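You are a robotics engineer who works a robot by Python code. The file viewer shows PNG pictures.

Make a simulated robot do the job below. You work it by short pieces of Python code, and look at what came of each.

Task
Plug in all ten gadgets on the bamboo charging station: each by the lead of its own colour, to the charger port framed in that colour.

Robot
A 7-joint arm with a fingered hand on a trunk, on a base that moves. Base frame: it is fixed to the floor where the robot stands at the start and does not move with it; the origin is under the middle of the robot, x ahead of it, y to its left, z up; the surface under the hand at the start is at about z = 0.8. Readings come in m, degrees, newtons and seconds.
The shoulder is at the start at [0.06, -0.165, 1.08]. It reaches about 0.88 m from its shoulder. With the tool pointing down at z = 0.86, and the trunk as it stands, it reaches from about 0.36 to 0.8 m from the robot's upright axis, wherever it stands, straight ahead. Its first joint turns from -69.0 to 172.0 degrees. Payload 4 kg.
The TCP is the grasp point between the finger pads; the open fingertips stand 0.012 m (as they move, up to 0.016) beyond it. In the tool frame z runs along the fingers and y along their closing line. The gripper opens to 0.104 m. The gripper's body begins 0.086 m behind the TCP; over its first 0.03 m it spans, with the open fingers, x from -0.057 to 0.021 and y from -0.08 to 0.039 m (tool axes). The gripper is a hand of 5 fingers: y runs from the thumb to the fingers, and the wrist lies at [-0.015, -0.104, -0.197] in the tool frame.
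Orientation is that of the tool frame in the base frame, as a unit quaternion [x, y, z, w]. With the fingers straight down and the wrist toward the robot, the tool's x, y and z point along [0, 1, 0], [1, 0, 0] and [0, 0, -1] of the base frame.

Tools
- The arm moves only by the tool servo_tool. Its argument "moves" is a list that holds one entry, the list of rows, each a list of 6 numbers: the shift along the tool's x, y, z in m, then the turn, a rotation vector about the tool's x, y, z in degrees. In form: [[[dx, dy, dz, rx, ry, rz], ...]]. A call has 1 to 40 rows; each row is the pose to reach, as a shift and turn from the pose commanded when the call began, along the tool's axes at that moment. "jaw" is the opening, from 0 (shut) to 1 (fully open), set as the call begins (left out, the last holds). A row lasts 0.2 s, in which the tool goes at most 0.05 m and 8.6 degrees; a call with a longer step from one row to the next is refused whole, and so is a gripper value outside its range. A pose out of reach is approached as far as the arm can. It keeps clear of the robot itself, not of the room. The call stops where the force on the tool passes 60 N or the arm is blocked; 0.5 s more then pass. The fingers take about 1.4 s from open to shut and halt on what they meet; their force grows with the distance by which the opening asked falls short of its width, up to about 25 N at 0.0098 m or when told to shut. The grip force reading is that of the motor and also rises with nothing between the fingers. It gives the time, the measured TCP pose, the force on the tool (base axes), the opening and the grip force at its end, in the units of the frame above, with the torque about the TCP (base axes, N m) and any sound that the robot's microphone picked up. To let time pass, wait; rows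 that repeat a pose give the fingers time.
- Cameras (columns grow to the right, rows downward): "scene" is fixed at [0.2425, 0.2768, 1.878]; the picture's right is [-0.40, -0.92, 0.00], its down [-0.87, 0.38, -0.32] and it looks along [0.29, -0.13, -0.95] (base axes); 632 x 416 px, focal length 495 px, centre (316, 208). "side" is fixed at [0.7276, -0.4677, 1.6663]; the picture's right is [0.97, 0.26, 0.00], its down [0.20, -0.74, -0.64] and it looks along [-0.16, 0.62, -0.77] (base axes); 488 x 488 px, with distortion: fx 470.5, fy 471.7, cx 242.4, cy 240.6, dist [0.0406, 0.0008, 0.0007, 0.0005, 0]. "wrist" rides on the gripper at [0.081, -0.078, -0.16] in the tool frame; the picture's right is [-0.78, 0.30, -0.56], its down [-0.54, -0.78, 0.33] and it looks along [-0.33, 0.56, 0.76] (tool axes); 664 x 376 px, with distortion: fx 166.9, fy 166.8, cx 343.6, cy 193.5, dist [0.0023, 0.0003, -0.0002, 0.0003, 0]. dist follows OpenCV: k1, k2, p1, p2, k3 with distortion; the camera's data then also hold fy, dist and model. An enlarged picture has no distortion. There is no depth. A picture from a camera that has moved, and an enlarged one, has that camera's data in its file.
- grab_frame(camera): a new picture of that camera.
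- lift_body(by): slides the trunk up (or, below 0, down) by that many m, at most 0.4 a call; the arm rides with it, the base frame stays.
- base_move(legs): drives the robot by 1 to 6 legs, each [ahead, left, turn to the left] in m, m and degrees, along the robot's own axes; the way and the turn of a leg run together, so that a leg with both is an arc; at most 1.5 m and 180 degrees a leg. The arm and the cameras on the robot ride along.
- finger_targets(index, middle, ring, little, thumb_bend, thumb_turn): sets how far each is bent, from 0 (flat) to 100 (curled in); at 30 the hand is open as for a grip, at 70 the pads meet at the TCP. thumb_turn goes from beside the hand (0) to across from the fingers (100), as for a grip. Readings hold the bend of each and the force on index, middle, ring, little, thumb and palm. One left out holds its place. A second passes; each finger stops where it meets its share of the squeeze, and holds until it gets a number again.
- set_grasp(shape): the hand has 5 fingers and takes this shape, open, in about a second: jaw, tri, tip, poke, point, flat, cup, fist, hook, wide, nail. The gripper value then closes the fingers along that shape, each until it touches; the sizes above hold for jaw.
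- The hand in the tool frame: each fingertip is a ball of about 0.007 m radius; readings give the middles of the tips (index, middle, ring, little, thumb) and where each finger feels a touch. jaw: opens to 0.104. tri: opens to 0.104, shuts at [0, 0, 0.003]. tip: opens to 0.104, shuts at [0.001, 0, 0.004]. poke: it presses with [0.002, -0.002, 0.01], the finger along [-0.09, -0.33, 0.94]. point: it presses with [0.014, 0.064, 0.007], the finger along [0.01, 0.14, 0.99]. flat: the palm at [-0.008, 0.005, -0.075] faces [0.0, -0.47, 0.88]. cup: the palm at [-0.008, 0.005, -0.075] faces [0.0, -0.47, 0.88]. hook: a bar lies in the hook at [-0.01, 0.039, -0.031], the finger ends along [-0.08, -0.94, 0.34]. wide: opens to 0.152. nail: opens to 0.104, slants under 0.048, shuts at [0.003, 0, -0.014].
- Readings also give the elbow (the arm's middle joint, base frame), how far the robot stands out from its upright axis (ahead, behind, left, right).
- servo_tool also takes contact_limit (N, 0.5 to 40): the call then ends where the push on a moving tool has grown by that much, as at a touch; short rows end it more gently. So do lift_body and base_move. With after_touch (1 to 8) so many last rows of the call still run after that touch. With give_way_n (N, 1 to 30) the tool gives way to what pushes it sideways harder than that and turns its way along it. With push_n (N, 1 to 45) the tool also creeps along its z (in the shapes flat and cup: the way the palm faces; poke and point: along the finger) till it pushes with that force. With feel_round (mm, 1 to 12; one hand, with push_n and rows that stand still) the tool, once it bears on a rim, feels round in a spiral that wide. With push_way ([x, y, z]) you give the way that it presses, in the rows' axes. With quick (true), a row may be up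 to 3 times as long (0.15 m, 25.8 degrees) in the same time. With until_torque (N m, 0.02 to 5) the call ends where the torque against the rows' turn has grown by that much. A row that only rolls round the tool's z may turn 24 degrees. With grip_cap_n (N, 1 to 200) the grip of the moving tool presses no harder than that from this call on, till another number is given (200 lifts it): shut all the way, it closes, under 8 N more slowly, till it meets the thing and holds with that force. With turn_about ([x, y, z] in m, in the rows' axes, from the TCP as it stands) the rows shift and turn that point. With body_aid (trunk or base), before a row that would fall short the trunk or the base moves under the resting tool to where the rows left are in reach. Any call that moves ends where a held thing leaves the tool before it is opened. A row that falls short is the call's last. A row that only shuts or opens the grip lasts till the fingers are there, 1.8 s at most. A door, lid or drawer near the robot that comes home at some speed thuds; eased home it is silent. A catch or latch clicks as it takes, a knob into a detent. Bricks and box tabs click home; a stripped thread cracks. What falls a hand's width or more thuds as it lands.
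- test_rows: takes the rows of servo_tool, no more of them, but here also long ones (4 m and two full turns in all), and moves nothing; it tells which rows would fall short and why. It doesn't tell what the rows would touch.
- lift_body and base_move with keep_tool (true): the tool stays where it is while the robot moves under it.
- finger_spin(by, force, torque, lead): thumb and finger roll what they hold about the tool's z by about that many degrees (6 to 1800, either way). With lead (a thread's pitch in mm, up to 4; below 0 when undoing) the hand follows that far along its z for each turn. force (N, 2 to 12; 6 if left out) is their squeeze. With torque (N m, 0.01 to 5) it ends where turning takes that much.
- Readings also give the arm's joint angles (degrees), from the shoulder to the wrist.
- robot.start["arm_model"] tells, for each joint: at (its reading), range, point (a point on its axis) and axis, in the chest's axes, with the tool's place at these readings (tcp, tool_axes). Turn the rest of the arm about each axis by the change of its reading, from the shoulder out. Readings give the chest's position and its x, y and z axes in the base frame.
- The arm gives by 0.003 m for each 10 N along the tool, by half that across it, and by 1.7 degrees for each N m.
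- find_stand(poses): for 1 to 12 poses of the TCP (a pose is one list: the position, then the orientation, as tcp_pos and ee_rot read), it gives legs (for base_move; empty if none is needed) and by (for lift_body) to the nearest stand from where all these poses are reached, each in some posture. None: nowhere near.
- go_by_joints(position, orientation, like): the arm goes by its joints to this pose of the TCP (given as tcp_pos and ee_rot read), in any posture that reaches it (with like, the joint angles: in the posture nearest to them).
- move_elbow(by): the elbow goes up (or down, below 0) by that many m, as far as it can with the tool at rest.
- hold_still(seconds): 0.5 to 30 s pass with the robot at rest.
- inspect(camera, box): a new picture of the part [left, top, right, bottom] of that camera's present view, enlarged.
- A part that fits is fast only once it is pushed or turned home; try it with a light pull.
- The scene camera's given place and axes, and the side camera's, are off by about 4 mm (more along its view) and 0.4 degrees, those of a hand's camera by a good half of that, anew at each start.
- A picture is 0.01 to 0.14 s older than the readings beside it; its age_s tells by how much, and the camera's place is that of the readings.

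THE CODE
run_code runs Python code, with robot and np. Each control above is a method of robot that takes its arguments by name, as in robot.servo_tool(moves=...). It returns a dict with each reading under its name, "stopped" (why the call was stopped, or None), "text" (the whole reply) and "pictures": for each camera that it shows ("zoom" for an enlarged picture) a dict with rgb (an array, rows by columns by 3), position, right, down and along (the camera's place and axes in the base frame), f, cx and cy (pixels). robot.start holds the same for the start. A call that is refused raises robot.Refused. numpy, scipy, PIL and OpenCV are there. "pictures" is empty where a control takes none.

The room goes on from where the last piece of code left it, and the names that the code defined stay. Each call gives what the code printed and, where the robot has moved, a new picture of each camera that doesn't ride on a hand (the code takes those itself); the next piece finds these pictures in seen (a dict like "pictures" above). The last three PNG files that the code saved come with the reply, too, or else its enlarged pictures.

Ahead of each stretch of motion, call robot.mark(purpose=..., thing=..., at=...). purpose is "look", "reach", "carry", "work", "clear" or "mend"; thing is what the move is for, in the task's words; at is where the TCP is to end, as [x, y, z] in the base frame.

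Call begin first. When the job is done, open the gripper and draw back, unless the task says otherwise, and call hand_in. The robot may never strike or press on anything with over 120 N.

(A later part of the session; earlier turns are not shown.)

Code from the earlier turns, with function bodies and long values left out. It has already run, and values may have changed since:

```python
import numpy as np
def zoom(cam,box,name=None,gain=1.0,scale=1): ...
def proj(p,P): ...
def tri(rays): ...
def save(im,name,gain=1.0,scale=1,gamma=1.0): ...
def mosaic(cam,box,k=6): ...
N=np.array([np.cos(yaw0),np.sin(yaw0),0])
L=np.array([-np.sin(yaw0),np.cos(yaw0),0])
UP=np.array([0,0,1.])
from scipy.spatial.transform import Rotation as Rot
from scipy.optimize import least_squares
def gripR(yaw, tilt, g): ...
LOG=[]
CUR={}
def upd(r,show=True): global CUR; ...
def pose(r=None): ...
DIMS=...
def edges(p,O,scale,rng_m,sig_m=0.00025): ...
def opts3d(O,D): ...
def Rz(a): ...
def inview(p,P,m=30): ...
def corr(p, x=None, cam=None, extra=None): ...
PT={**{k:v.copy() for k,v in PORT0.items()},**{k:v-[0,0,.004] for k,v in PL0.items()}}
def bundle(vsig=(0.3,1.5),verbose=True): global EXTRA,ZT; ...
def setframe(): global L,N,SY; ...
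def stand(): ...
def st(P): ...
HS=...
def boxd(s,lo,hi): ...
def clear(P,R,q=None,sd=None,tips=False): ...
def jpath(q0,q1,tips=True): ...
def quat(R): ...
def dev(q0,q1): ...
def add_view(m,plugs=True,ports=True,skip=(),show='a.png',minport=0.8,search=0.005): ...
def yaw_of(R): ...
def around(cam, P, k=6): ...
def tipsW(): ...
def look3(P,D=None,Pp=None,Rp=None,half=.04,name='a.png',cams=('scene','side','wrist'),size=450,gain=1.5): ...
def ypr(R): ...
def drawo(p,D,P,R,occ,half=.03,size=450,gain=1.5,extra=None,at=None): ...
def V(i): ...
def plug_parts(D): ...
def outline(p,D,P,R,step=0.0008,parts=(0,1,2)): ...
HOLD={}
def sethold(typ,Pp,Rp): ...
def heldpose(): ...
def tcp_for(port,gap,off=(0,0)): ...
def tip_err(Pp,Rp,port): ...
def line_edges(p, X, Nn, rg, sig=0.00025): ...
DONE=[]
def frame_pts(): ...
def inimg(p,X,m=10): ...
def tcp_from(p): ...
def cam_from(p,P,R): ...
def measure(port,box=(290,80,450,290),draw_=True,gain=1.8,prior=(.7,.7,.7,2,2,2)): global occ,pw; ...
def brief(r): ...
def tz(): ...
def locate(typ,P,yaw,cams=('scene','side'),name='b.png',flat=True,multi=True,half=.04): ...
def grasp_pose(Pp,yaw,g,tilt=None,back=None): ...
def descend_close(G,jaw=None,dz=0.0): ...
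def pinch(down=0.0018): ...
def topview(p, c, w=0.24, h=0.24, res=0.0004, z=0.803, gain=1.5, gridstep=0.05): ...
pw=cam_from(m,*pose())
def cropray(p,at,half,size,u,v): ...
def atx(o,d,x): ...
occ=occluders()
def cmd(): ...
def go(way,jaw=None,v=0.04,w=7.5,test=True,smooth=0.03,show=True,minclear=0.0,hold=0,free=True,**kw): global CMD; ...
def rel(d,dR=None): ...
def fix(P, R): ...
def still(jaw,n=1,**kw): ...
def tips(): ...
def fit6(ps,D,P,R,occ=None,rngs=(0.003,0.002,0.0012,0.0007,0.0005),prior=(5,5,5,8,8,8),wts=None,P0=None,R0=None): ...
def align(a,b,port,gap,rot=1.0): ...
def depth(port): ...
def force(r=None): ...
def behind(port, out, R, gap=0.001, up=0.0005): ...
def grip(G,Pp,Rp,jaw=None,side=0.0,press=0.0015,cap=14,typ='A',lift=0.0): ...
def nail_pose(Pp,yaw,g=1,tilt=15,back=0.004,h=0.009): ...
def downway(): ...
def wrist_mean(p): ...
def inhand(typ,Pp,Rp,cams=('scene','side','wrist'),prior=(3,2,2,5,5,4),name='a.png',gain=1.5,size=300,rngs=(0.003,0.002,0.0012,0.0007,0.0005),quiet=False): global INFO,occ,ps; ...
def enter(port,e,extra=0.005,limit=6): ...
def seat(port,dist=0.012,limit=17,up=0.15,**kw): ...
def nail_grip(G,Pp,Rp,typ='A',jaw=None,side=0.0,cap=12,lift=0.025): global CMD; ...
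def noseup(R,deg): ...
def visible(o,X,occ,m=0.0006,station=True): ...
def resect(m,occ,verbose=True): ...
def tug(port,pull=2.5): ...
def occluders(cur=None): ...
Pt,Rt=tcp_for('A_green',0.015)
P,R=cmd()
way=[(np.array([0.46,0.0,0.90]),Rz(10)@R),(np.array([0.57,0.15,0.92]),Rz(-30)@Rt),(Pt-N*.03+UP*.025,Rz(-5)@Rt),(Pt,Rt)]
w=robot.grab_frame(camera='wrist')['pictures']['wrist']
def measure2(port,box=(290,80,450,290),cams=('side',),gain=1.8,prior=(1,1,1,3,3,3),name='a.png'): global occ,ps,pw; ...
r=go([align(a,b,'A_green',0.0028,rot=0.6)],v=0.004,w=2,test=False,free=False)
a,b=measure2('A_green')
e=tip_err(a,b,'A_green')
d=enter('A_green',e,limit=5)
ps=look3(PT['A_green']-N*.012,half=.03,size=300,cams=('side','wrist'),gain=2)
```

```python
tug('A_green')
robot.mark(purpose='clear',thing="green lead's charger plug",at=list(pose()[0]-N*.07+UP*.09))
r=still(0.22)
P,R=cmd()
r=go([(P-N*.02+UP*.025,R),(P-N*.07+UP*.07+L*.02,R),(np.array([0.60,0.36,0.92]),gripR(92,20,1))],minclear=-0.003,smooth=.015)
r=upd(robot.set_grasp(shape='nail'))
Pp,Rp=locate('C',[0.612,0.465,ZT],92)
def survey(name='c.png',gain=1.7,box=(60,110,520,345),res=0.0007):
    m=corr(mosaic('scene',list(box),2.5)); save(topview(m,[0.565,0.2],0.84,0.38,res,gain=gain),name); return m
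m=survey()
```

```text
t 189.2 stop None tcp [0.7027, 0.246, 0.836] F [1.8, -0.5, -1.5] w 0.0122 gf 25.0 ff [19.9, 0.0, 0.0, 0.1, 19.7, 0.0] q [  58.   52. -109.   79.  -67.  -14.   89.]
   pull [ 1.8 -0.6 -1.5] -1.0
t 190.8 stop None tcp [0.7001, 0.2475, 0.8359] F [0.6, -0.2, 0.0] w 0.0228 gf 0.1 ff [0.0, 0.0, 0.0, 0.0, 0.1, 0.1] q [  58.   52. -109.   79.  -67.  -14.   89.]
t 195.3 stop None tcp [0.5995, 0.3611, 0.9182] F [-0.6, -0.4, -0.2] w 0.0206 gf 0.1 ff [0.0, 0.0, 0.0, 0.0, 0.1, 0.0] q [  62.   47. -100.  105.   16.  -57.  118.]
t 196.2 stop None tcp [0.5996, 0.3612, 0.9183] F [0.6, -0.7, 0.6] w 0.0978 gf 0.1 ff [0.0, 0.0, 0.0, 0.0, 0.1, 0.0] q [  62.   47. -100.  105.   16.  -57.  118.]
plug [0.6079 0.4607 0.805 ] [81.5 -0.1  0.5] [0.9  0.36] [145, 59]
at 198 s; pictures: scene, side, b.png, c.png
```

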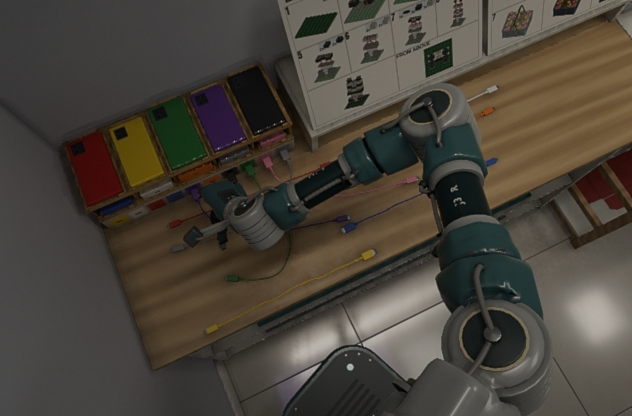

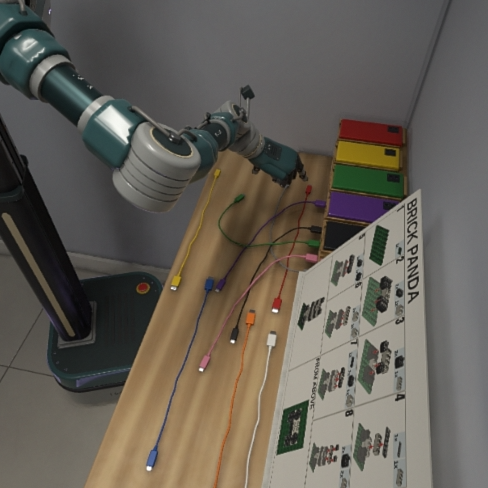

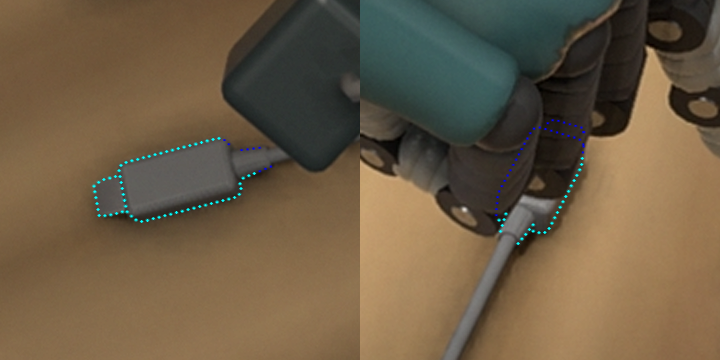

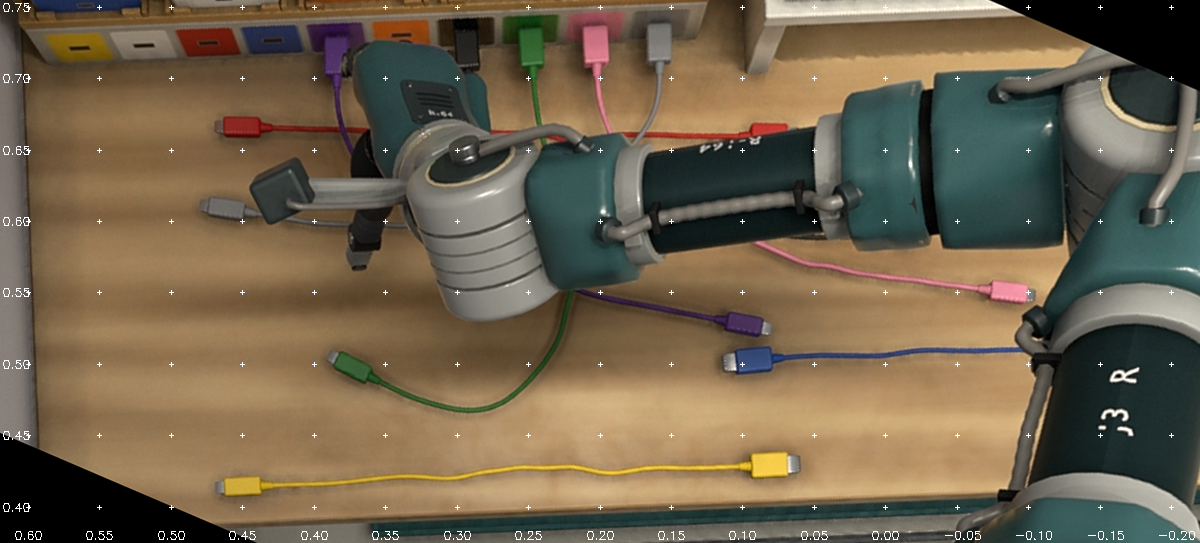

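```python
G=nail_pose(Pp,yaw_of(Rp),tilt=20,back=0.005)
robot.mark(purpose='reach',thing="grey lead's gadget plug",at=list(G[0]))
r=go([(G[0]+UP*.06-L*.02,G[1]),(G[0]+UP*.014,G[1])],jaw=0.22,v=0.02,smooth=.015); print((pose()[0]-G[0])*1e3); tips()
Pp,Rp=locate('C',Pp,yaw_of(Rp),multi=False,name=None)
G=nail_pose(Pp,yaw_of(Rp),tilt=20,back=0.005)
nail_grip(G,Pp,Rp,typ='C',lift=0.03,cap=14)
a,b=inhand('C',*heldpose())
sethold('C',a,b); Pt,Rt=tcp_for('C_grey',0.015); P,R=cmd()
way=[(P+[-.03,-.03,.03],Rz(-20)@R),(Pt-N*.05+L*.03,Rz(20)@Rt),(Pt,Rt),tcp_for('C_grey',-0.018)]
go(way,test='only',minclear=-1)
```

```text
t 200.2 stop None tcp [0.6072, 0.4578, 0.8086] F [-0.1, -0.6, -0.1] w 0.0231 gf 0.0 ff [0.0, 0.0, 0.1, 0.0, 0.0, 0.0] q [ 53.  22. -99.  74.  12. -57. 129.]
[-0.4748 -1.2094 14.1296]
   tips [0.0018, 0.0187, -0.0139] [0.0016, -0.0188, -0.0148] touch None
plug [0.608  0.4609 0.8047] [81.  -0.5 -0. ] [0.98] [57]
t 202.3 stop stopped in row 6: the force on the tool changed by as much as was asked; the commanded pose now lies on the row's line, as far along as the tool got tcp [0.6075, 0.4594, 0.7938] F [0.6, 0.1, 1.7] w 0.0232 gf 0.1 ff [0.3, 0.0, 0.0, 0.1, 1.4, 0.0] q [ 52.  20. -99.  70.  10. -56. 130.]
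   off [-0.2  0.2 -0.7]
   z -0.4 [0.1, -0.5, 3.9] [0.0, 0.0, 0.0, 0.0, 4.2, 0.0]
t 204.1 stop None tcp [0.6071, 0.4597, 0.7934] F [0.4, -0.3, 0.2] w 0.01 gf 9.7 ff [10.1, 0.0, 0.0, 0.0, 8.7, 0.0] q [ 52.  20. -98.  70.  10. -56. 130.]
   tips [0.0029, 0.0106, -0.0145] [0.0032, -0.0141, -0.0163] touch [[0.0006, 0.0069, -0.0113], [0.0011, -0.0075, -0.0121]]
t 206.2 stop None tcp [0.6075, 0.46, 0.8223] F [0.2, 0.4, 0.1] w 0.0084 gf 6.2 ff [5.2, 0.1, 0.0, 0.0, 5.2, 0.1] q [ 54.  22. -97.  76.  12. -60. 128.]
   tips [0.0041, 0.011, -0.0127] [0.0032, -0.0128, -0.0152] touch [[0.0022, 0.0051, -0.0123], [0.0033, -0.0084, -0.0138]]
held [0.6069 0.4605 0.8349] [80.8 -3.3  1.4] good [0.91 0.91] [65, 103] sd [0.46 0.28 1.19 2.39 1.88 0.97] sh [-1.08  0.29 -0.2 ] moved [-0.9 -1.1  0.8]
(-0.0038379310653513903, 'station', 'thb1') 13 every row is in reach
at 206 s; pictures: scene, side, a.png
```

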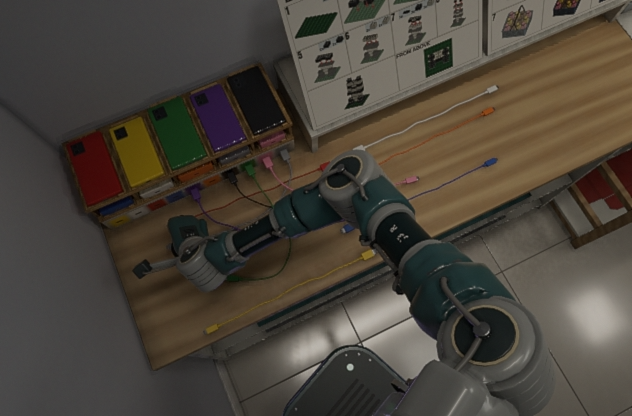

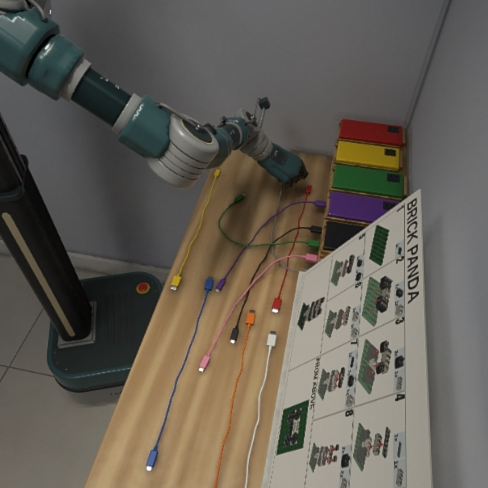

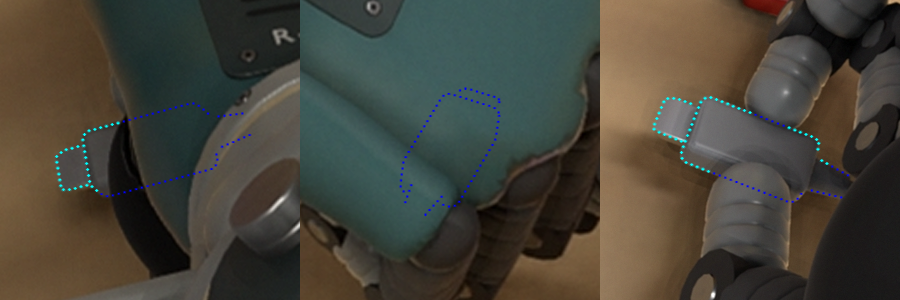

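```python
sethold('C',a,Rz(yaw_of(b))@Rot.from_euler('y',1.5,degrees=True).as_matrix()); Pt,Rt=tcp_for('C_grey',0.015); P,R=cmd()
robot.mark(purpose='carry',thing="grey lead's gadget plug",at=list(Pt))
way=[(P+[0.0,-.03,.035],Rz(-35)@R),(Pt-N*.04+L*.05+UP*.005,Rz(15)@Rt),(Pt,Rt)]
r=go(way,v=0.025,jaw=0,grip_cap_n=22,smooth=.015); tips()
a,b=inhand('C',*heldpose(),gain=1.8,size=350); print(tip_err(a,b,'C_grey'))
z=zoom('side',[190,150,350,310],'c.png',1.6,1.3)
```

```text
t 209.4 stop None tcp [0.6906, 0.2655, 0.8656] F [-0.2, -0.5, -0.5] w 0.007 gf 10.7 ff [9.0, 0.0, 0.0, 0.0, 9.0, 0.1] q [  50.   25.  -75.   66.   26. -100.  163.]
   tips [0.0029, 0.01, -0.0131] [0.003, -0.0137, -0.0148] touch [[0.0013, 0.0057, -0.0098], [0.001, -0.0084, -0.011]]
held [0.6915 0.2672 0.8772] [4.6 0.9 3.5] good [0.8  0.92] [81, 98] sd [0.15 0.65 0.7  2.01 1.05 0.62] sh [-0.27  0.58 -0.05] moved [ 0.9  1.  -1. ]
[-14.41  -0.14  -2.63]
at 209 s; pictures: scene, side, a.png, c.png
```

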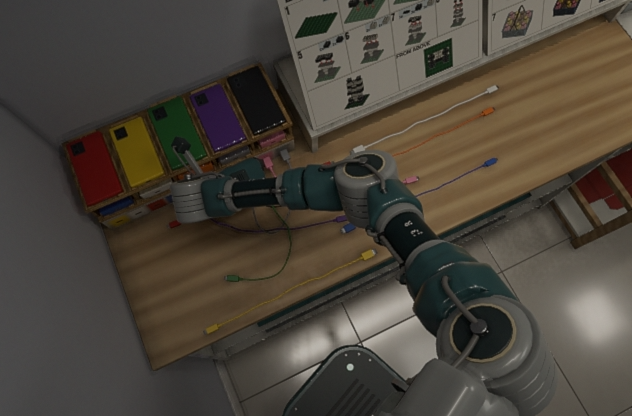

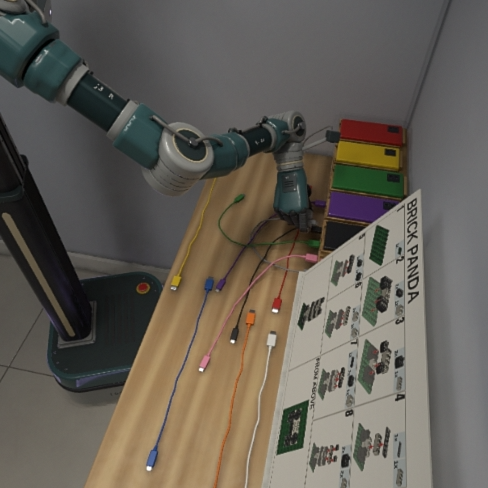

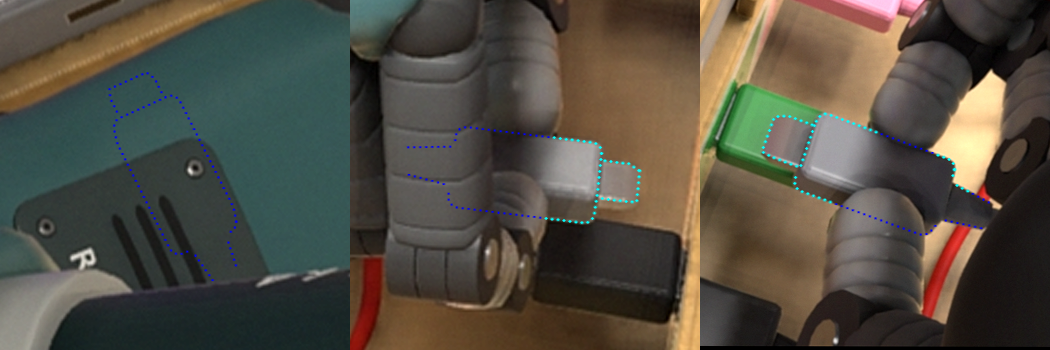

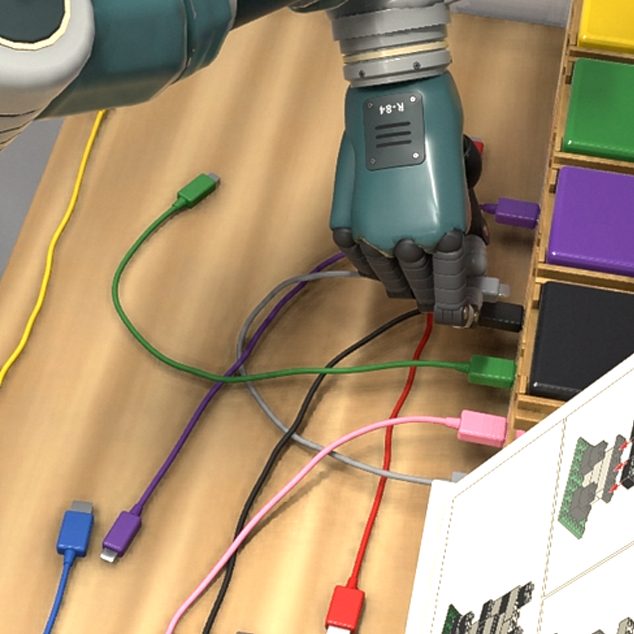

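```python
SEAT={}
def seated(k):
    if k in SEAT: return SEAT[k]
    D=DIMS[k[0]]; return PT[k]-N*(D['a']+0.001),Rz(SY)
def ref_shift(p,occ,refs):
    x=np.zeros(3); used=[]
    for rg in (0.002,0.0012,0.0007,0.0005):
        data=[]; q_=dict(p,position=p['position']+x*1e-3); used=[]
        for k,(Pk,Rk) in refs.items():
            if not inview(q_,Pk,-60): continue
            D=DIMS[k[0]]; O,sc_=outline(q_,D,Pk,Rk,step=0.0008,parts=(0,2)); X=opts3d(O,D)@Rk.T+Pk
            ok=inimg(q_,X)&visible(q_['position'],X,occ,0.001)&(((X-PT[k])@N<-0.003) if k in PT else True)
            if ok.sum()<10: continue
            O=O[ok]; q,g=edges(q_,O,sc_,rg); data.append((O,X[ok],q,np.clip(g/0.07,0,1),sc_)); used.append((k,int(ok.sum())))
        if not data: return p
        sig=max(0.25,rg*300)
        def res(y):
            q2=dict(p,position=p['position']+y*1e-3)
            o=np.concatenate([w*((proj(q2,X)-q)*O[:,6:8]).sum(1)/s*1e3 for O,X,q,w,s in data])/sig
            return np.r_[np.sign(o)*np.sqrt(np.log1p(o*o))*0.5,y/0.8]
        x=least_squares(res,x).x
    q_=dict(p,position=p['position']+x*1e-3,loose=False)
    good=np.mean(np.concatenate([(np.abs(((proj(q_,X)-q)*O[:,6:8]).sum(1)/s*1e3)<0.3)&(w>.4) for O,X,q,w,s in data]))
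    print('   refs',used,'shift',np.round(x,2),'good',round(good,2))
    return q_ if good>0.45 and sum(u[1] for u in used)>35 else p
def measure1(port,cams=('side',),gain=1.8,prior=(2,1.5,1.5,2.5,2.5,3),name='a.png',size=300,rngs=(0.003,0.002,0.0012,0.0007,0.0005)):
    global ps,occ
    occ=occluders(); D=DIMS[HOLD['typ']]; Pa,Ra=heldpose()
    pw=wrist_mean(mosaic('wrist',[280,170,385,290],6))
    occ2=(np.vstack([occ[0],Pa+np.outer([-.016,-.008,0,.008,.016],Ra[:,0])]),np.r_[occ[1],[D['b']+.002]*5])
    pw=ref_shift(pw,occ2,{k:seated(k) for k in DONE})
    ps=[pw]+[around(c,Pa) for c in cams]
    a,b,info=fit6(ps,D,Pa,Ra,occ,rngs=rngs,prior=prior)
    print('read',tip_err(Pa,Ra,port),'fit',tip_err(a,b,port),ypr(b),info['good'],info['n'],'sd',info['sd'][:3])
    if name: save(np.hstack([drawo(p,D,a+info['sh']*bool(p.get('loose')),b,occ,half=.03,size=size,extra=[PT[port]],gain=gain) for p in ps]),name)
    sethold(HOLD['typ'],a,b)
    return a,b
# seated plugs as the side camera sees them
occ=occluders()
for k in ('A_purple','A_green','A_pink'):
    P0,R0=seated(k); pp=[around('side',P0),around('scene',P0)]
    D=dict(DIMS['A'],sl=0.003,cl=0.001)
    a_,b_,info=fit6(pp,D,P0,R0,occ,prior=(1,.3,.3,1.5,1.5,1.5),rngs=(0.0012,0.0007,0.0005)); print(k,np.round(R0.T@(a_-P0)*1e3,2),ypr(b_),info['good'],info['n'])
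sethold('C',a,b); a,b=measure1('C_grey')
```

```text
A_purple [0.48 0.35 0.34] [ 1.5 -0.7 -2.1] [1.] [110]
A_green [0.62 0.08 0.07] [ 3.   0.3 -0.1] [1.] [120]
A_pink [0.2  0.03 0.9 ] [ 2.1 -1.3  2.2] [0.83 0.55] [121, 113]
   refs [('A_grey', 63), ('A_pink', 72), ('A_black', 83), ('A_green', 11)] shift [-0.51  0.33  0.79] good 0.47
read [-14.41  -0.14  -2.63] fit [-14.77   1.05  -3.95] [4.3 0.3 4.1] [0.89 0.62] [98, 79] sd [0.1  0.14 0.25]
at 209 s; pictures: a.png
```

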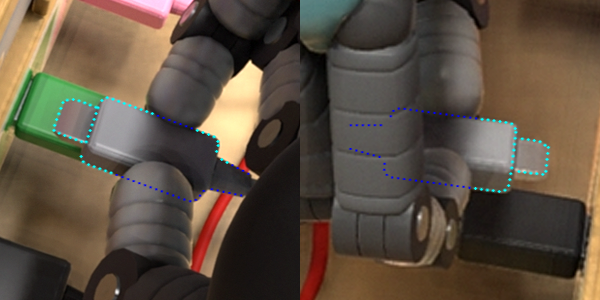

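```python
def seated(k):
    if k in SEAT: return SEAT[k]
    D=DIMS[k[0]]; return PT[k]-N*(D['a']+0.0005),Rz(SY)
a,b=measure1('C_grey',name=None)
save(np.hstack([drawo(ps[0],DIMS['A'],*seated(k),occ,half=.025,size=330,gain=2.2) for k in ('A_grey','A_pink','A_green','A_black')]),'a.png')
```

```text
refs [('A_grey', 62), ('A_pink', 72), ('A_black', 84)] shift [-0.02  0.35  0.56] good 0.44
read [-14.77   1.05  -3.95] fit [-14.36   1.02  -3.84] [4.8 1.3 4.4] [0.95 0.89] [100, 81] sd [0.15 0.61 0.66]
at 209 s; pictures: a.png
```

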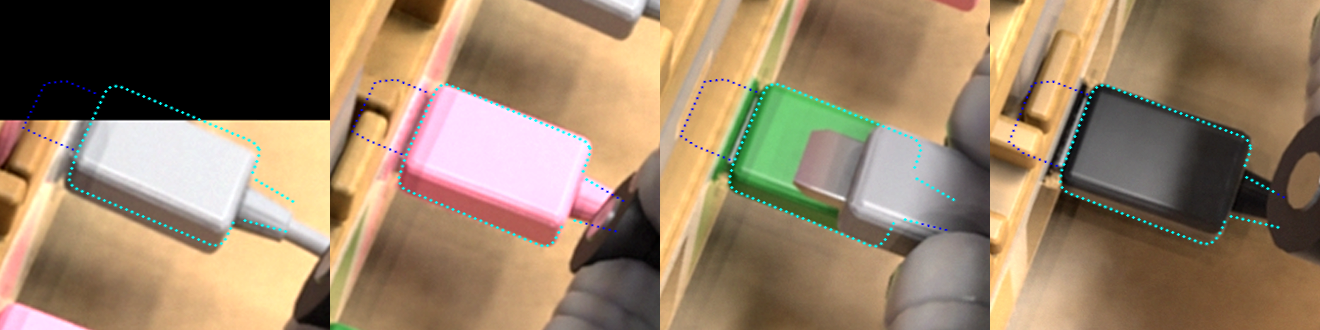

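```python
def ref_shift(p,occ,refs):
    keys=list(refs); x=np.zeros(3+2*len(keys))
    def rp(k,y):
        i=keys.index(k); Pk,Rk=refs[k]; piv=Pk+Rk[:,0]*0.016; R2=Rz(y[3+2*i])@Rk@Rot.from_euler('y',y[4+2*i],degrees=True).as_matrix()
        return piv-R2[:,0]*0.016,R2
    for rg in (0.0025,0.002,0.0012,0.0007,0.0005):
        data=[]; q_=dict(p,position=p['position']+x[:3]*1e-3); used=[]
        for k in keys:
            Pk,Rk=rp(k,x)
            if not inview(q_,Pk,-60): continue
            D=DIMS[k[0]]; O,sc_=outline(q_,D,Pk,Rk,step=0.0008,parts=(0,2)); X0=opts3d(O,D); X=X0@Rk.T+Pk
            ok=inimg(q_,X)&visible(q_['position'],X,occ,0.001)&(X0[:,0]<D['a']-0.002)
            if ok.sum()<15: continue
            O=O[ok]; q,g=edges(q_,O,sc_,rg); data.append((k,O,X0[ok],q,np.clip(g/0.07,0,1),sc_)); used.append((k,int(ok.sum())))
        if not data: return p
        sig=max(0.25,rg*300)
        def errs(y):
            q2=dict(p,position=p['position']+y[:3]*1e-3); out=[]
            for k,O,X,q,w,s in data:
                Pk,Rk=rp(k,y); out.append(((proj(q2,X@Rk.T+Pk)-q)*O[:,6:8]).sum(1)/s*1e3)
            return np.concatenate(out)
        W=np.concatenate([d[4] for d in data])
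        def res(y):
            o=W*errs(y)/sig; return np.r_[np.sign(o)*np.sqrt(np.log1p(o*o))*0.5,y[:3]/0.8,y[3::2]/3,y[4::2]/1.0]
        x=least_squares(res,x).x
    q_=dict(p,position=p['position']+x[:3]*1e-3,loose=False)
    good=np.mean((np.abs(errs(x))<0.3)&(W>.4))
    print('   refs',used,'shift',np.round(x[:3],2),'good',round(good,2))
    return q_ if good>0.5 and len(W)>50 else p
a,b=measure1('C_grey',name=None)
robot.mark(purpose='work',thing="grey lead's gadget plug",at=list(tcp_for('C_grey',-0.0065)[0]))
r=go([align(a,b,'C_grey',0.004,rot=0.6)],v=0.004,w=2,test=True,free=False); tips()
a,b=measure1('C_grey')
```

```text
refs [('A_grey', 66), ('A_pink', 74), ('A_black', 82)] shift [-0.01 -0.48  0.19] good 0.87
read [-14.36   1.02  -3.84] fit [-14.42   0.71  -3.47] [4.9 1.6 4.6] [0.91 0.81] [99, 80] sd [0.09 0.13 0.23]
t 210.7 stop None tcp [0.7015, 0.2671, 0.8694] F [0.1, 0.2, 0.0] w 0.007 gf 9.8 ff [9.0, 0.0, 0.0, 0.1, 9.0, 0.1] q [  52.   22.  -75.   60.   26. -101.  161.]
   tips [0.0029, 0.01, -0.0131] [0.003, -0.0137, -0.0148] touch [[0.001, 0.0051, -0.0103], [0.0017, -0.0081, -0.0106]]
   refs [('A_grey', 62), ('A_pink', 35), ('A_black', 41)] shift [ 0.55 -1.08  0.67] good 0.82
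read [-3.18  1.61 -0.15] fit [-3.   -0.44 -0.14] [2.7 0.1 2.9] [0.75 0.76] [68, 70] sd [0.11 0.13 0.2 ]
at 211 s; pictures: scene, side, a.png
```

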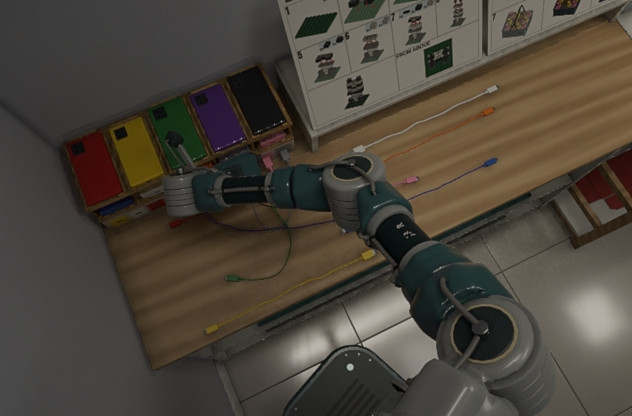

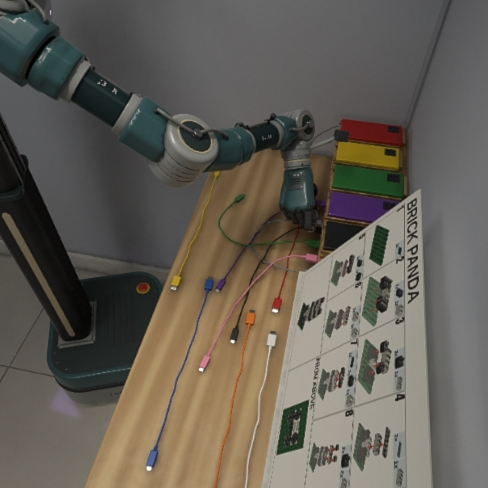

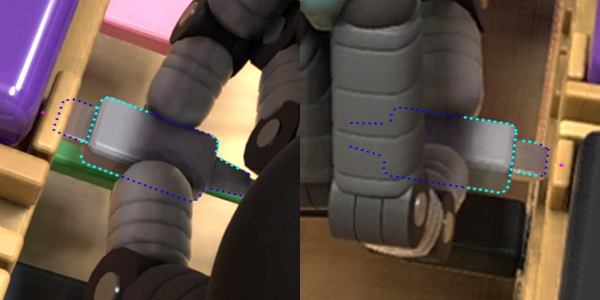

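```python
e=tip_err(a,b,'C_grey')
d=enter('C_grey',e,extra=0.0045,limit=5)
if d[0]>1.8 and 'snap' not in str(CUR.get('heard')): ok=seat('C_grey',dist=0.009,limit=13,jaw=0,grip_cap_n=200,up=0.1)
ps=look3(PT['C_grey']-N*.012,half=.03,size=300,cams=('side','wrist'),gain=2)
```

```text
t 212.9 stop stopped in row 6: the force on the tool changed by as much as was asked; the commanded pose now lies on the row's line, as far along as the tool got tcp [0.7082, 0.2671, 0.8694] F [-2.5, 0.0, -0.6] w 0.0071 gf 22.2 ff [19.1, 0.0, 0.0, 0.0, 18.8, 0.1] q [  52.   21.  -75.   58.   26. -100.  160.]
   depth [ 3.68 -0.62 -0.1 ] F [-2.5  0.1 -0.6]
t 214.8 stop None tcp [0.7133, 0.2673, 0.87] F [-9.0, -1.6, -2.0] w 0.007 gf 24.8 ff [21.3, 0.1, 0.0, 0.0, 19.6, 0.0] q [ 53.  20. -75.  55.  26. -99. 159.]
  HEARD snap
   depth [ 8.78 -0.66  0.49] F [-9.1 -1.2 -2. ]
   tips [0.003, 0.0109, -0.013] [0.0017, -0.0139, -0.0146] touch [[-0.0004, 0.0049, -0.0093], [-0.0021, -0.0079, -0.0104]]
at 215 s; pictures: scene, side, a.png
```

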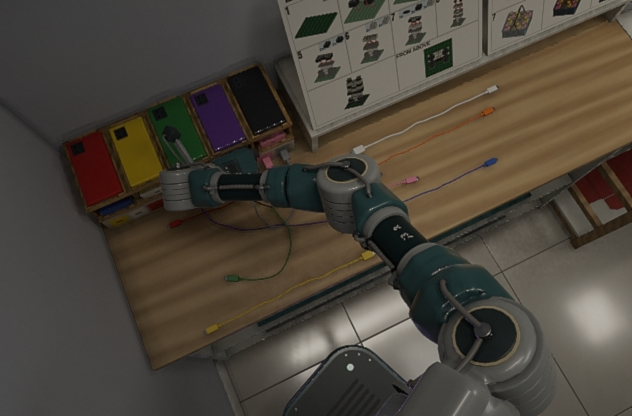

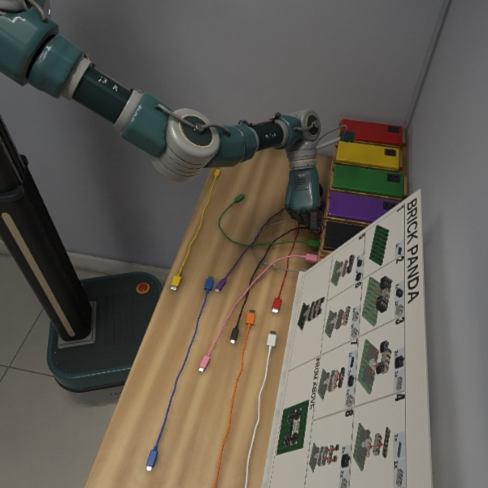

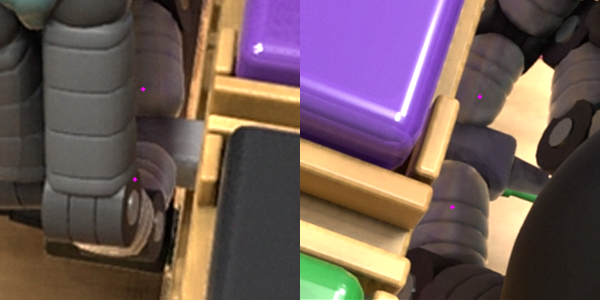

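```python
def tug(port,pull=2.5):
    if port not in DONE: DONE.append(port)
    F=force(); P1=pose()[0]
    r=go([rel(-N*(-F[0]+pull)*0.00066+(L*F[1]+UP*F[2])*.0003)],v=0.0035,hold=1,test=False,minclear=-0.012,free=False); print('   pull',force(),round((pose()[0]-P1)@N*1e3,1))
tug('C_grey')
robot.mark(purpose='clear',thing="grey lead's gadget plug",at=list(pose()[0]-N*.05+UP*.05))
r=still(0.2)
P,R=cmd()
r=go([(P-N*.02+UP*.022,R),(P-N*.06+UP*.05,Rz(25)@R),(np.array([0.59,0.1,0.94]),gripR(-90,10,2))],minclear=-0.004,smooth=.015)
c=[l for l in LOG if abs(l['time']-167.5)<0.06][0]; P,R=pose(c); at=np.array([0.4467,-0.0368,0.8047])
for n,u1,u2 in (('little PIP',(254,37),(203,63)),('little DIP',(266,128),(136,40))):
    X,e=tri([cropray(V(0),at,.05,400,*u1),cropray(V(1),at,.05,400,*u2)]); print(n,R.T@(X-P),np.round(e,4))
m=survey()
```

```text
t 216.3 stop None tcp [0.7106, 0.2684, 0.869] F [3.7, 1.8, 0.5] w 0.0067 gf 20.0 ff [12.8, 0.0, 0.0, 0.0, 14.3, 0.0] q [  52.   21.  -75.   58.   25. -100.  160.]
   pull [3.8 1.6 0.5] -2.7
t 217.9 stop None tcp [0.7082, 0.2673, 0.8701] F [0.3, 0.1, -0.3] w 0.0209 gf 0.2 ff [0.0, 0.0, 0.0, 0.0, 0.0, 0.1] q [  52.   21.  -75.   57.   25. -100.  160.]
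t 221.4 stop None tcp [0.5891, 0.0999, 0.9407] F [0.6, 0.3, 0.5] w 0.0207 gf 0.1 ff [0.0, 0.0, 0.1, 0.0, 0.0, 0.1] q [ 56.  75. -94. 120.  20. -70.  91.]
little PIP [-0.0519  0.0126 -0.045 ] [0.0003 0.0003]
little DIP [-0.0422 -0.0064 -0.0469] [0.0002 0.0002]
at 221 s; pictures: scene, side, c.png
```

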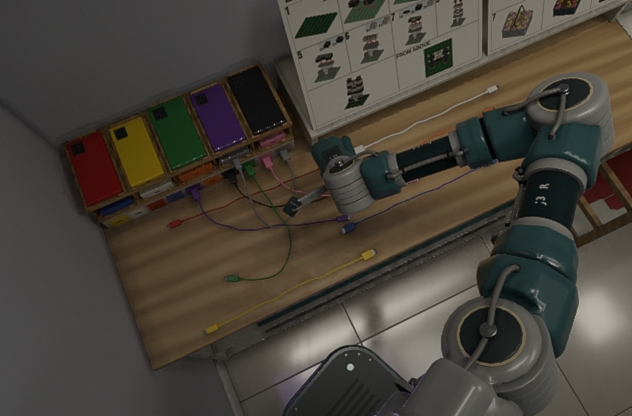

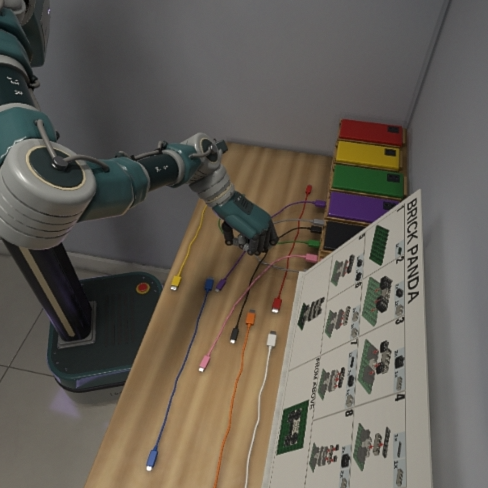

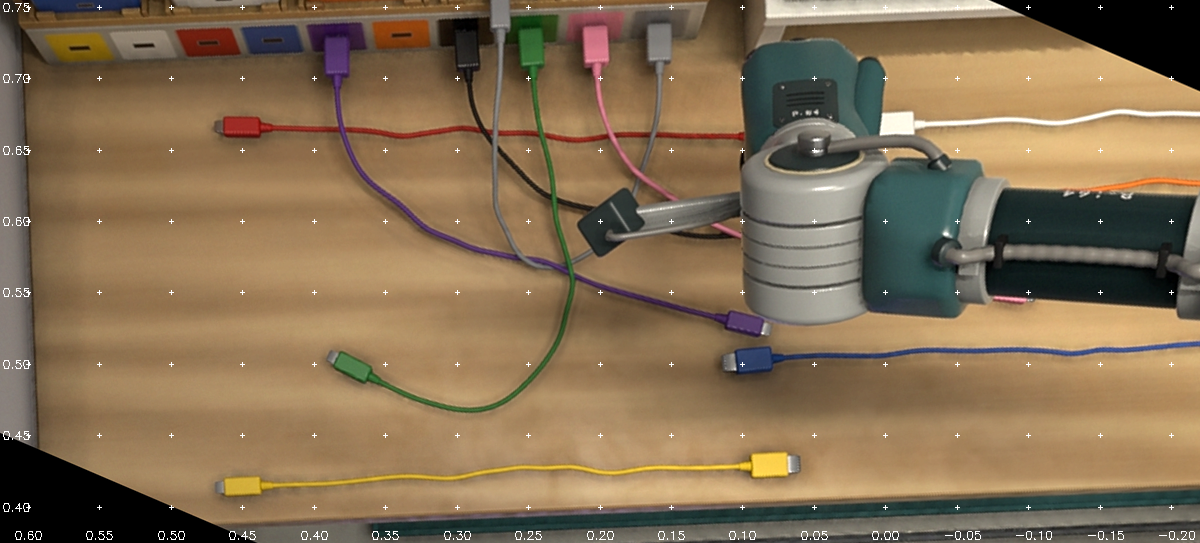

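```python
HS[0]=[-.044,.0126,-.044,.0085]; HS[2]=[-.029,.024,-.035,.009]; HS[15]=[.088,-.087,-.172,.024]
Pp,Rp=locate('C',[0.55,-0.087,ZT],-95,name=None)
G=nail_pose(Pp,yaw_of(Rp),g=2,tilt=52,back=0.0065); print(clear(*G)[:2])
robot.mark(purpose='reach',thing="pink lead's gadget plug",at=list(G[0]))
r=go([(G[0]+UP*.06+L*.03,G[1]),(G[0]+UP*.014,G[1])],jaw=0.22,v=0.03,smooth=.015); print((pose()[0]-G[0])*1e3); tips()
Pp,Rp=locate('C',Pp,yaw_of(Rp),multi=False,name=None)
ps=look3(Pp,DIMS['C'],Pp,Rp,half=.05,size=330,cams=('side','wrist'))
```

```text
plug [ 0.5501 -0.0851  0.8048] [-97.4  -1.6   1.7] [0.92] [166]
[(0.006732636260470057, 'table', 'thb1'), (0.10774237849549806, 'ledge', 'iknk')]
t 223.7 stop None tcp [0.5492, -0.0922, 0.8152] F [-0.1, 0.8, 0.4] w 0.0225 gf 0.0 ff [0.0, 0.0, 0.0, 0.0, 0.1, 0.0] q [  44.   61. -109.   92.   12.  -88.   90.]
[-0.0465 -0.648  13.609 ]
   tips [0.002, 0.0187, -0.0144] [0.0031, -0.0187, -0.0151] touch None
plug [ 0.5502 -0.0851  0.8048] [-97.7  -1.4   1.5] [0.83] [155]
at 224 s; pictures: scene, side, a.png
```

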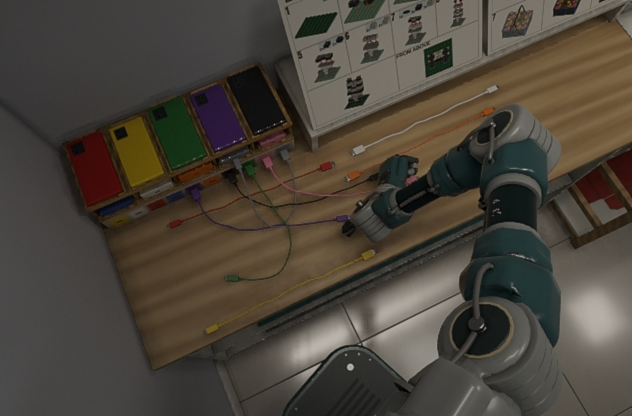

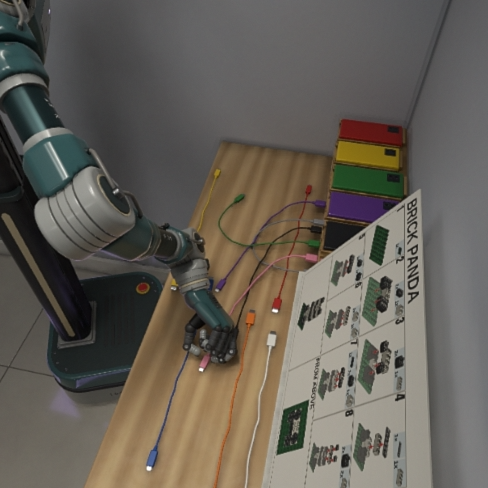

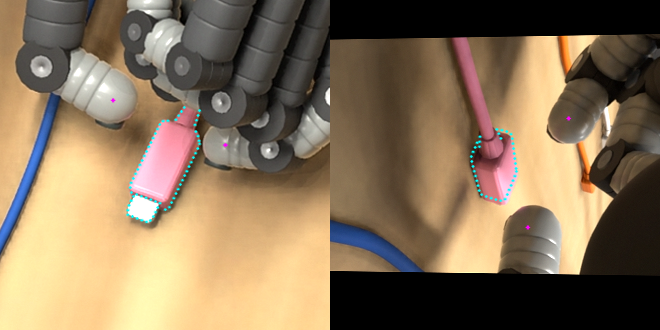

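```python
G=nail_pose(Pp,yaw_of(Rp),g=2,tilt=52,back=0.0065)
nail_grip(G,Pp,Rz(yaw_of(Rp)),typ='C',lift=0.028,cap=14)
a,b=inhand('C',*heldpose(),size=360)
```

```text
t 225.8 stop stopped in row 6: the force on the tool changed by as much as was asked; the commanded pose now lies on the row's line, as far along as the tool got tcp [0.5483, -0.0917, 0.8011] F [0.5, -0.6, 1.7] w 0.0228 gf 0.1 ff [0.0, 0.0, 0.0, 0.0, 0.9, 0.0] q [  43.   59. -109.   89.   12.  -87.   91.]
   off [-1.  -0.1 -0.5]
   z -0.7 [0.5, -0.2, 2.3] [0.3, 0.0, 0.0, 0.1, 2.1, 0.0]
t 227.5 stop None tcp [0.5485, -0.0917, 0.8011] F [1.5, 0.0, 6.0] w 0.0106 gf 14.0 ff [9.1, 0.0, 0.1, 0.1, 5.0, 0.0] q [  43.   59. -108.   89.   12.  -87.   91.]
   tips [0.0039, 0.0113, -0.0148] [0.0026, -0.0139, -0.0143] touch [[0.0055, 0.0056, -0.0093], [0.0037, -0.0081, -0.0125]]
t 229.0 stop None tcp [0.5504, -0.0912, 0.8277] F [0.9, 0.1, 1.1] w 0.008 gf 6.0 ff [6.0, 0.0, 0.0, 0.0, 6.0, 0.0] q [  45.   63. -108.   94.   12.  -89.   89.]
   tips [0.0024, 0.0105, -0.0131] [0.0016, -0.0128, -0.0154] touch [[0.0022, 0.0051, -0.012], [0.0021, -0.0082, -0.0128]]
held [ 0.5483 -0.0857  0.8313] [-99.1   0.   -0.8] good [0.96 0.84] [100, 45] sd [0.23 0.42 0.84 1.78 1.07 0.7 ] sh [ 0.92  0.24 -0.34] moved [ 1.6 -1.5 -0.6]
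at 229 s; pictures: scene, side, a.png
```

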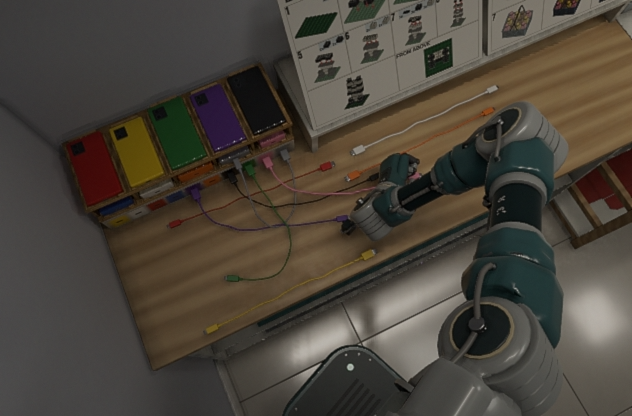

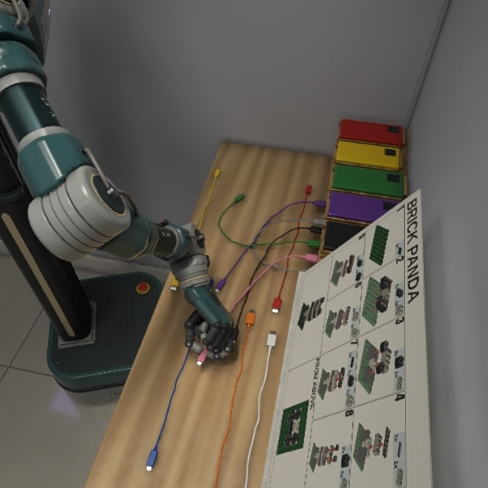

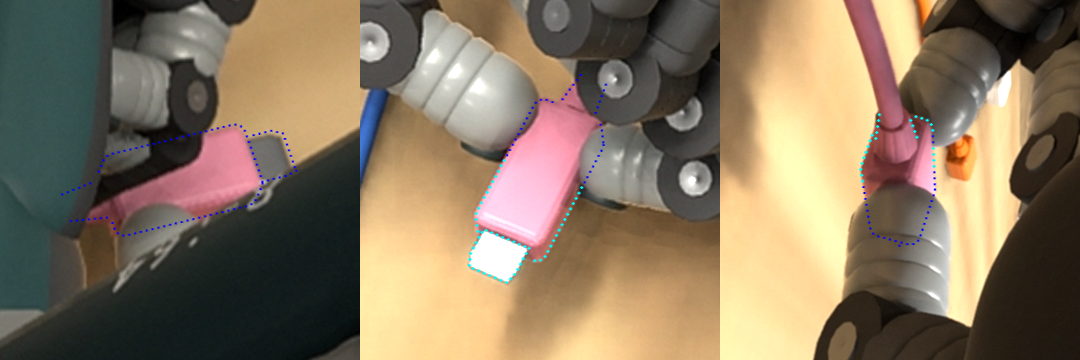

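```python
sethold('C',a+INFO['sh']*.5,b); Pt,Rt=tcp_for('C_pink',0.015); P,R=cmd(); print(clear(*tcp_for('C_pink',-0.0064))[:2])
robot.mark(purpose='carry',thing="pink lead's gadget plug",at=list(Pt))
way=[(np.array([0.59,-0.04,0.89]),Rz(30)@R),(np.array([0.645,0.11,0.90]),Rz(-20)@Rt),(Pt-N*.015+UP*.003,Rt),(Pt,Rt)]
r=go(way,v=0.025,jaw=0,grip_cap_n=22,smooth=.015); tips()
a,b=measure2('C_pink',box=(270,80,450,290),prior=(1.2,1.2,1.2,3,3,3))
w=robot.grab_frame(camera='wrist')['pictures']['wrist']; save(w['rgb'],'b.png',1.5,1.3)
```

```text
[(0.002235534279873202, 'station', 'lit1'), (0.02940458381691717, 'ledge', 'thb2')]
t 233.6 stop None tcp [0.6995, 0.1816, 0.8762] F [0.1, -0.3, 1.0] w 0.0066 gf 10.1 ff [9.8, 0.0, 0.0, 0.0, 9.8, 0.1] q [  60.   63. -113.   87.  -77.  -22.   93.]
   tips [0.0047, 0.0095, -0.013] [0.0027, -0.0126, -0.0152] touch [[0.0026, 0.0043, -0.011], [0.0018, -0.0088, -0.0135]]
resect [-0.62 -0.1   0.04  3.3   0.34 -2.04] edges 440 good 0.76 ports 11
read [-15.18   0.58  -1.55] pred [-14.65   0.88  -1.14] fit [-15.18   1.47  -1.91] [2.  0.8 0.6] [0.6  0.85] [35, 115]
at 234 s; pictures: scene, side, a.png, b.png
```

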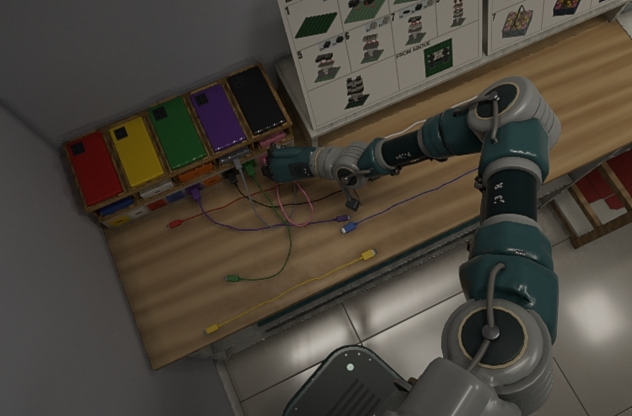

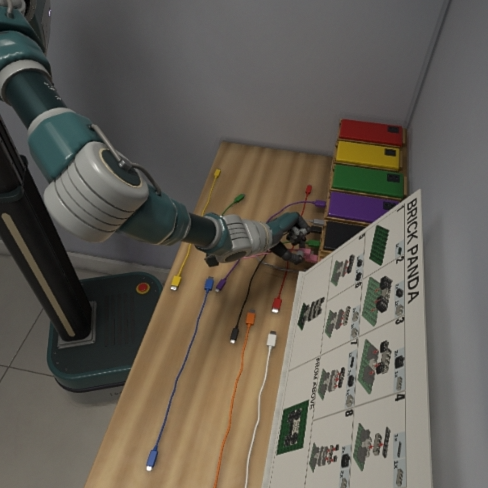

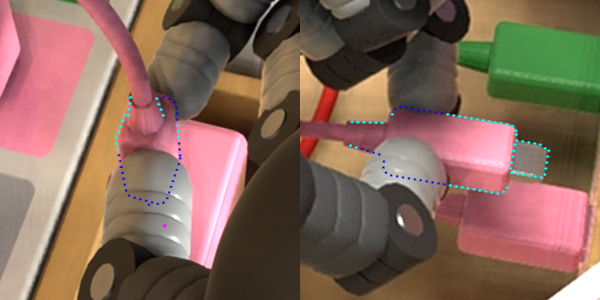

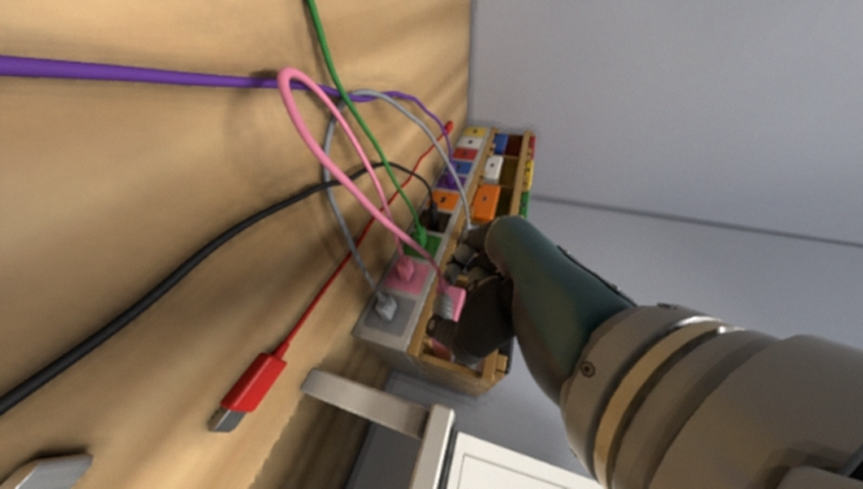

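```python
robot.mark(purpose='work',thing="pink lead's gadget plug",at=list(tcp_for('C_pink',-0.0064)[0]))
r=go([align(a,b,'C_pink',0.004,rot=0.5)],v=0.004,w=2,test=False,free=False); tips()
a,b=measure2('C_pink',box=(270,80,450,290),prior=(.8,.8,.8,2,2,2.5))
```

```text
t 234.9 stop None tcp [0.7117, 0.1803, 0.8794] F [0.5, -0.1, 0.0] w 0.0066 gf 10.1 ff [9.8, 0.0, 0.0, 0.0, 9.8, 0.0] q [  61.   62. -112.   86.  -79.  -20.   96.]
   tips [0.0047, 0.0095, -0.013] [0.0027, -0.0126, -0.0152] touch [[0.0027, 0.0052, -0.011], [0.002, -0.0073, -0.0129]]
resect [-0.81  0.53  0.45  0.15  0.28 -1.9 ] edges 440 good 0.73 ports 11
read [-3.55 -0.56  0.84] pred [-2.91 -0.35  1.08] fit [-2.64 -0.07  0.86] [2.1 0.5 0.5] [0.56 0.74] [36, 101]
at 235 s; pictures: scene, side, a.png
```

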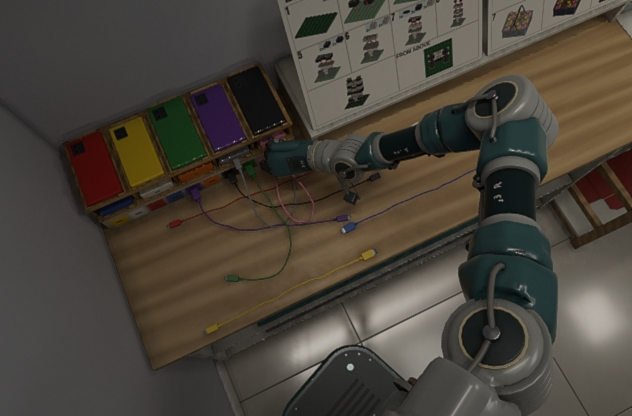

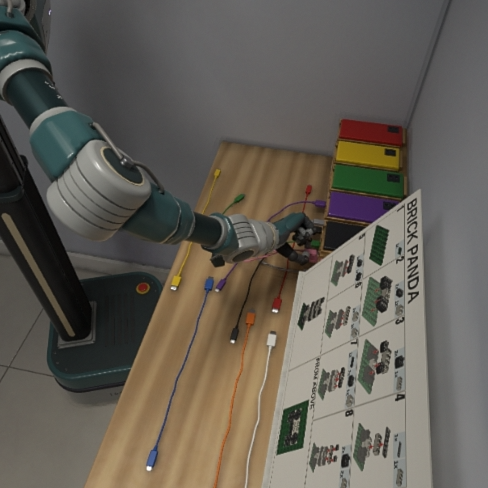

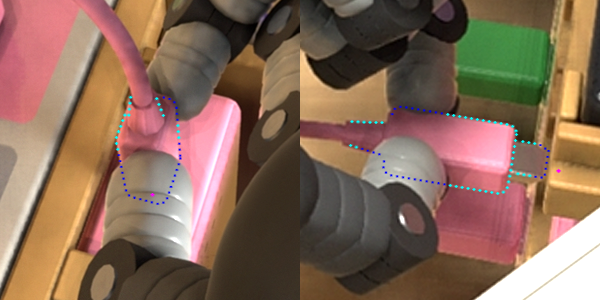

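```python
def plug_in(port,a,b,up=0.05):
    e=tip_err(a,b,port); sethold(port[0],a,b); C=port[0]=='C'
    d=enter(port,e,extra=0.0045 if C else 0.005,limit=5)
    ok='snap' in str(CUR.get('heard'))
    if d[0]>(1.9 if C else 2.2) and not ok: ok=seat(port,dist=0.009 if C else 0.012,limit=13 if C else 17,jaw=0,grip_cap_n=200,up=up)
    return ok
ok=plug_in('C_pink',a,b)
ps=look3(PT['C_pink']-N*.012,half=.035,size=300,cams=('side','wrist'),gain=2)
```

```text
t 236.6 stop None tcp [0.7191, 0.1799, 0.8784] F [-2.0, -1.0, -0.6] w 0.0067 gf 21.8 ff [14.4, 0.0, 0.1, 0.0, 15.8, 0.0] q [  61.   62. -112.   84.  -81.  -20.   99.]
   depth [ 4.74 -0.77 -0.14] F [-2.  -0.9 -0.6]
t 238.4 stop None tcp [0.7205, 0.1807, 0.8783] F [-13.2, 1.5, 1.1] w 0.0068 gf 25.1 ff [26.6, 0.0, 0.0, 0.0, 25.2, 0.1] q [  61.   61. -112.   83.  -84.  -19.  102.]
   depth [ 6.19  0.03 -0.33] F [-13.1   2.    1.1]
   tips [0.0033, 0.0103, -0.0133] [0.0048, -0.0133, -0.0144] touch [[-0.0004, 0.0046, -0.0084], [0.003, -0.0076, -0.0101]]
at 238 s; pictures: scene, side, a.png
```

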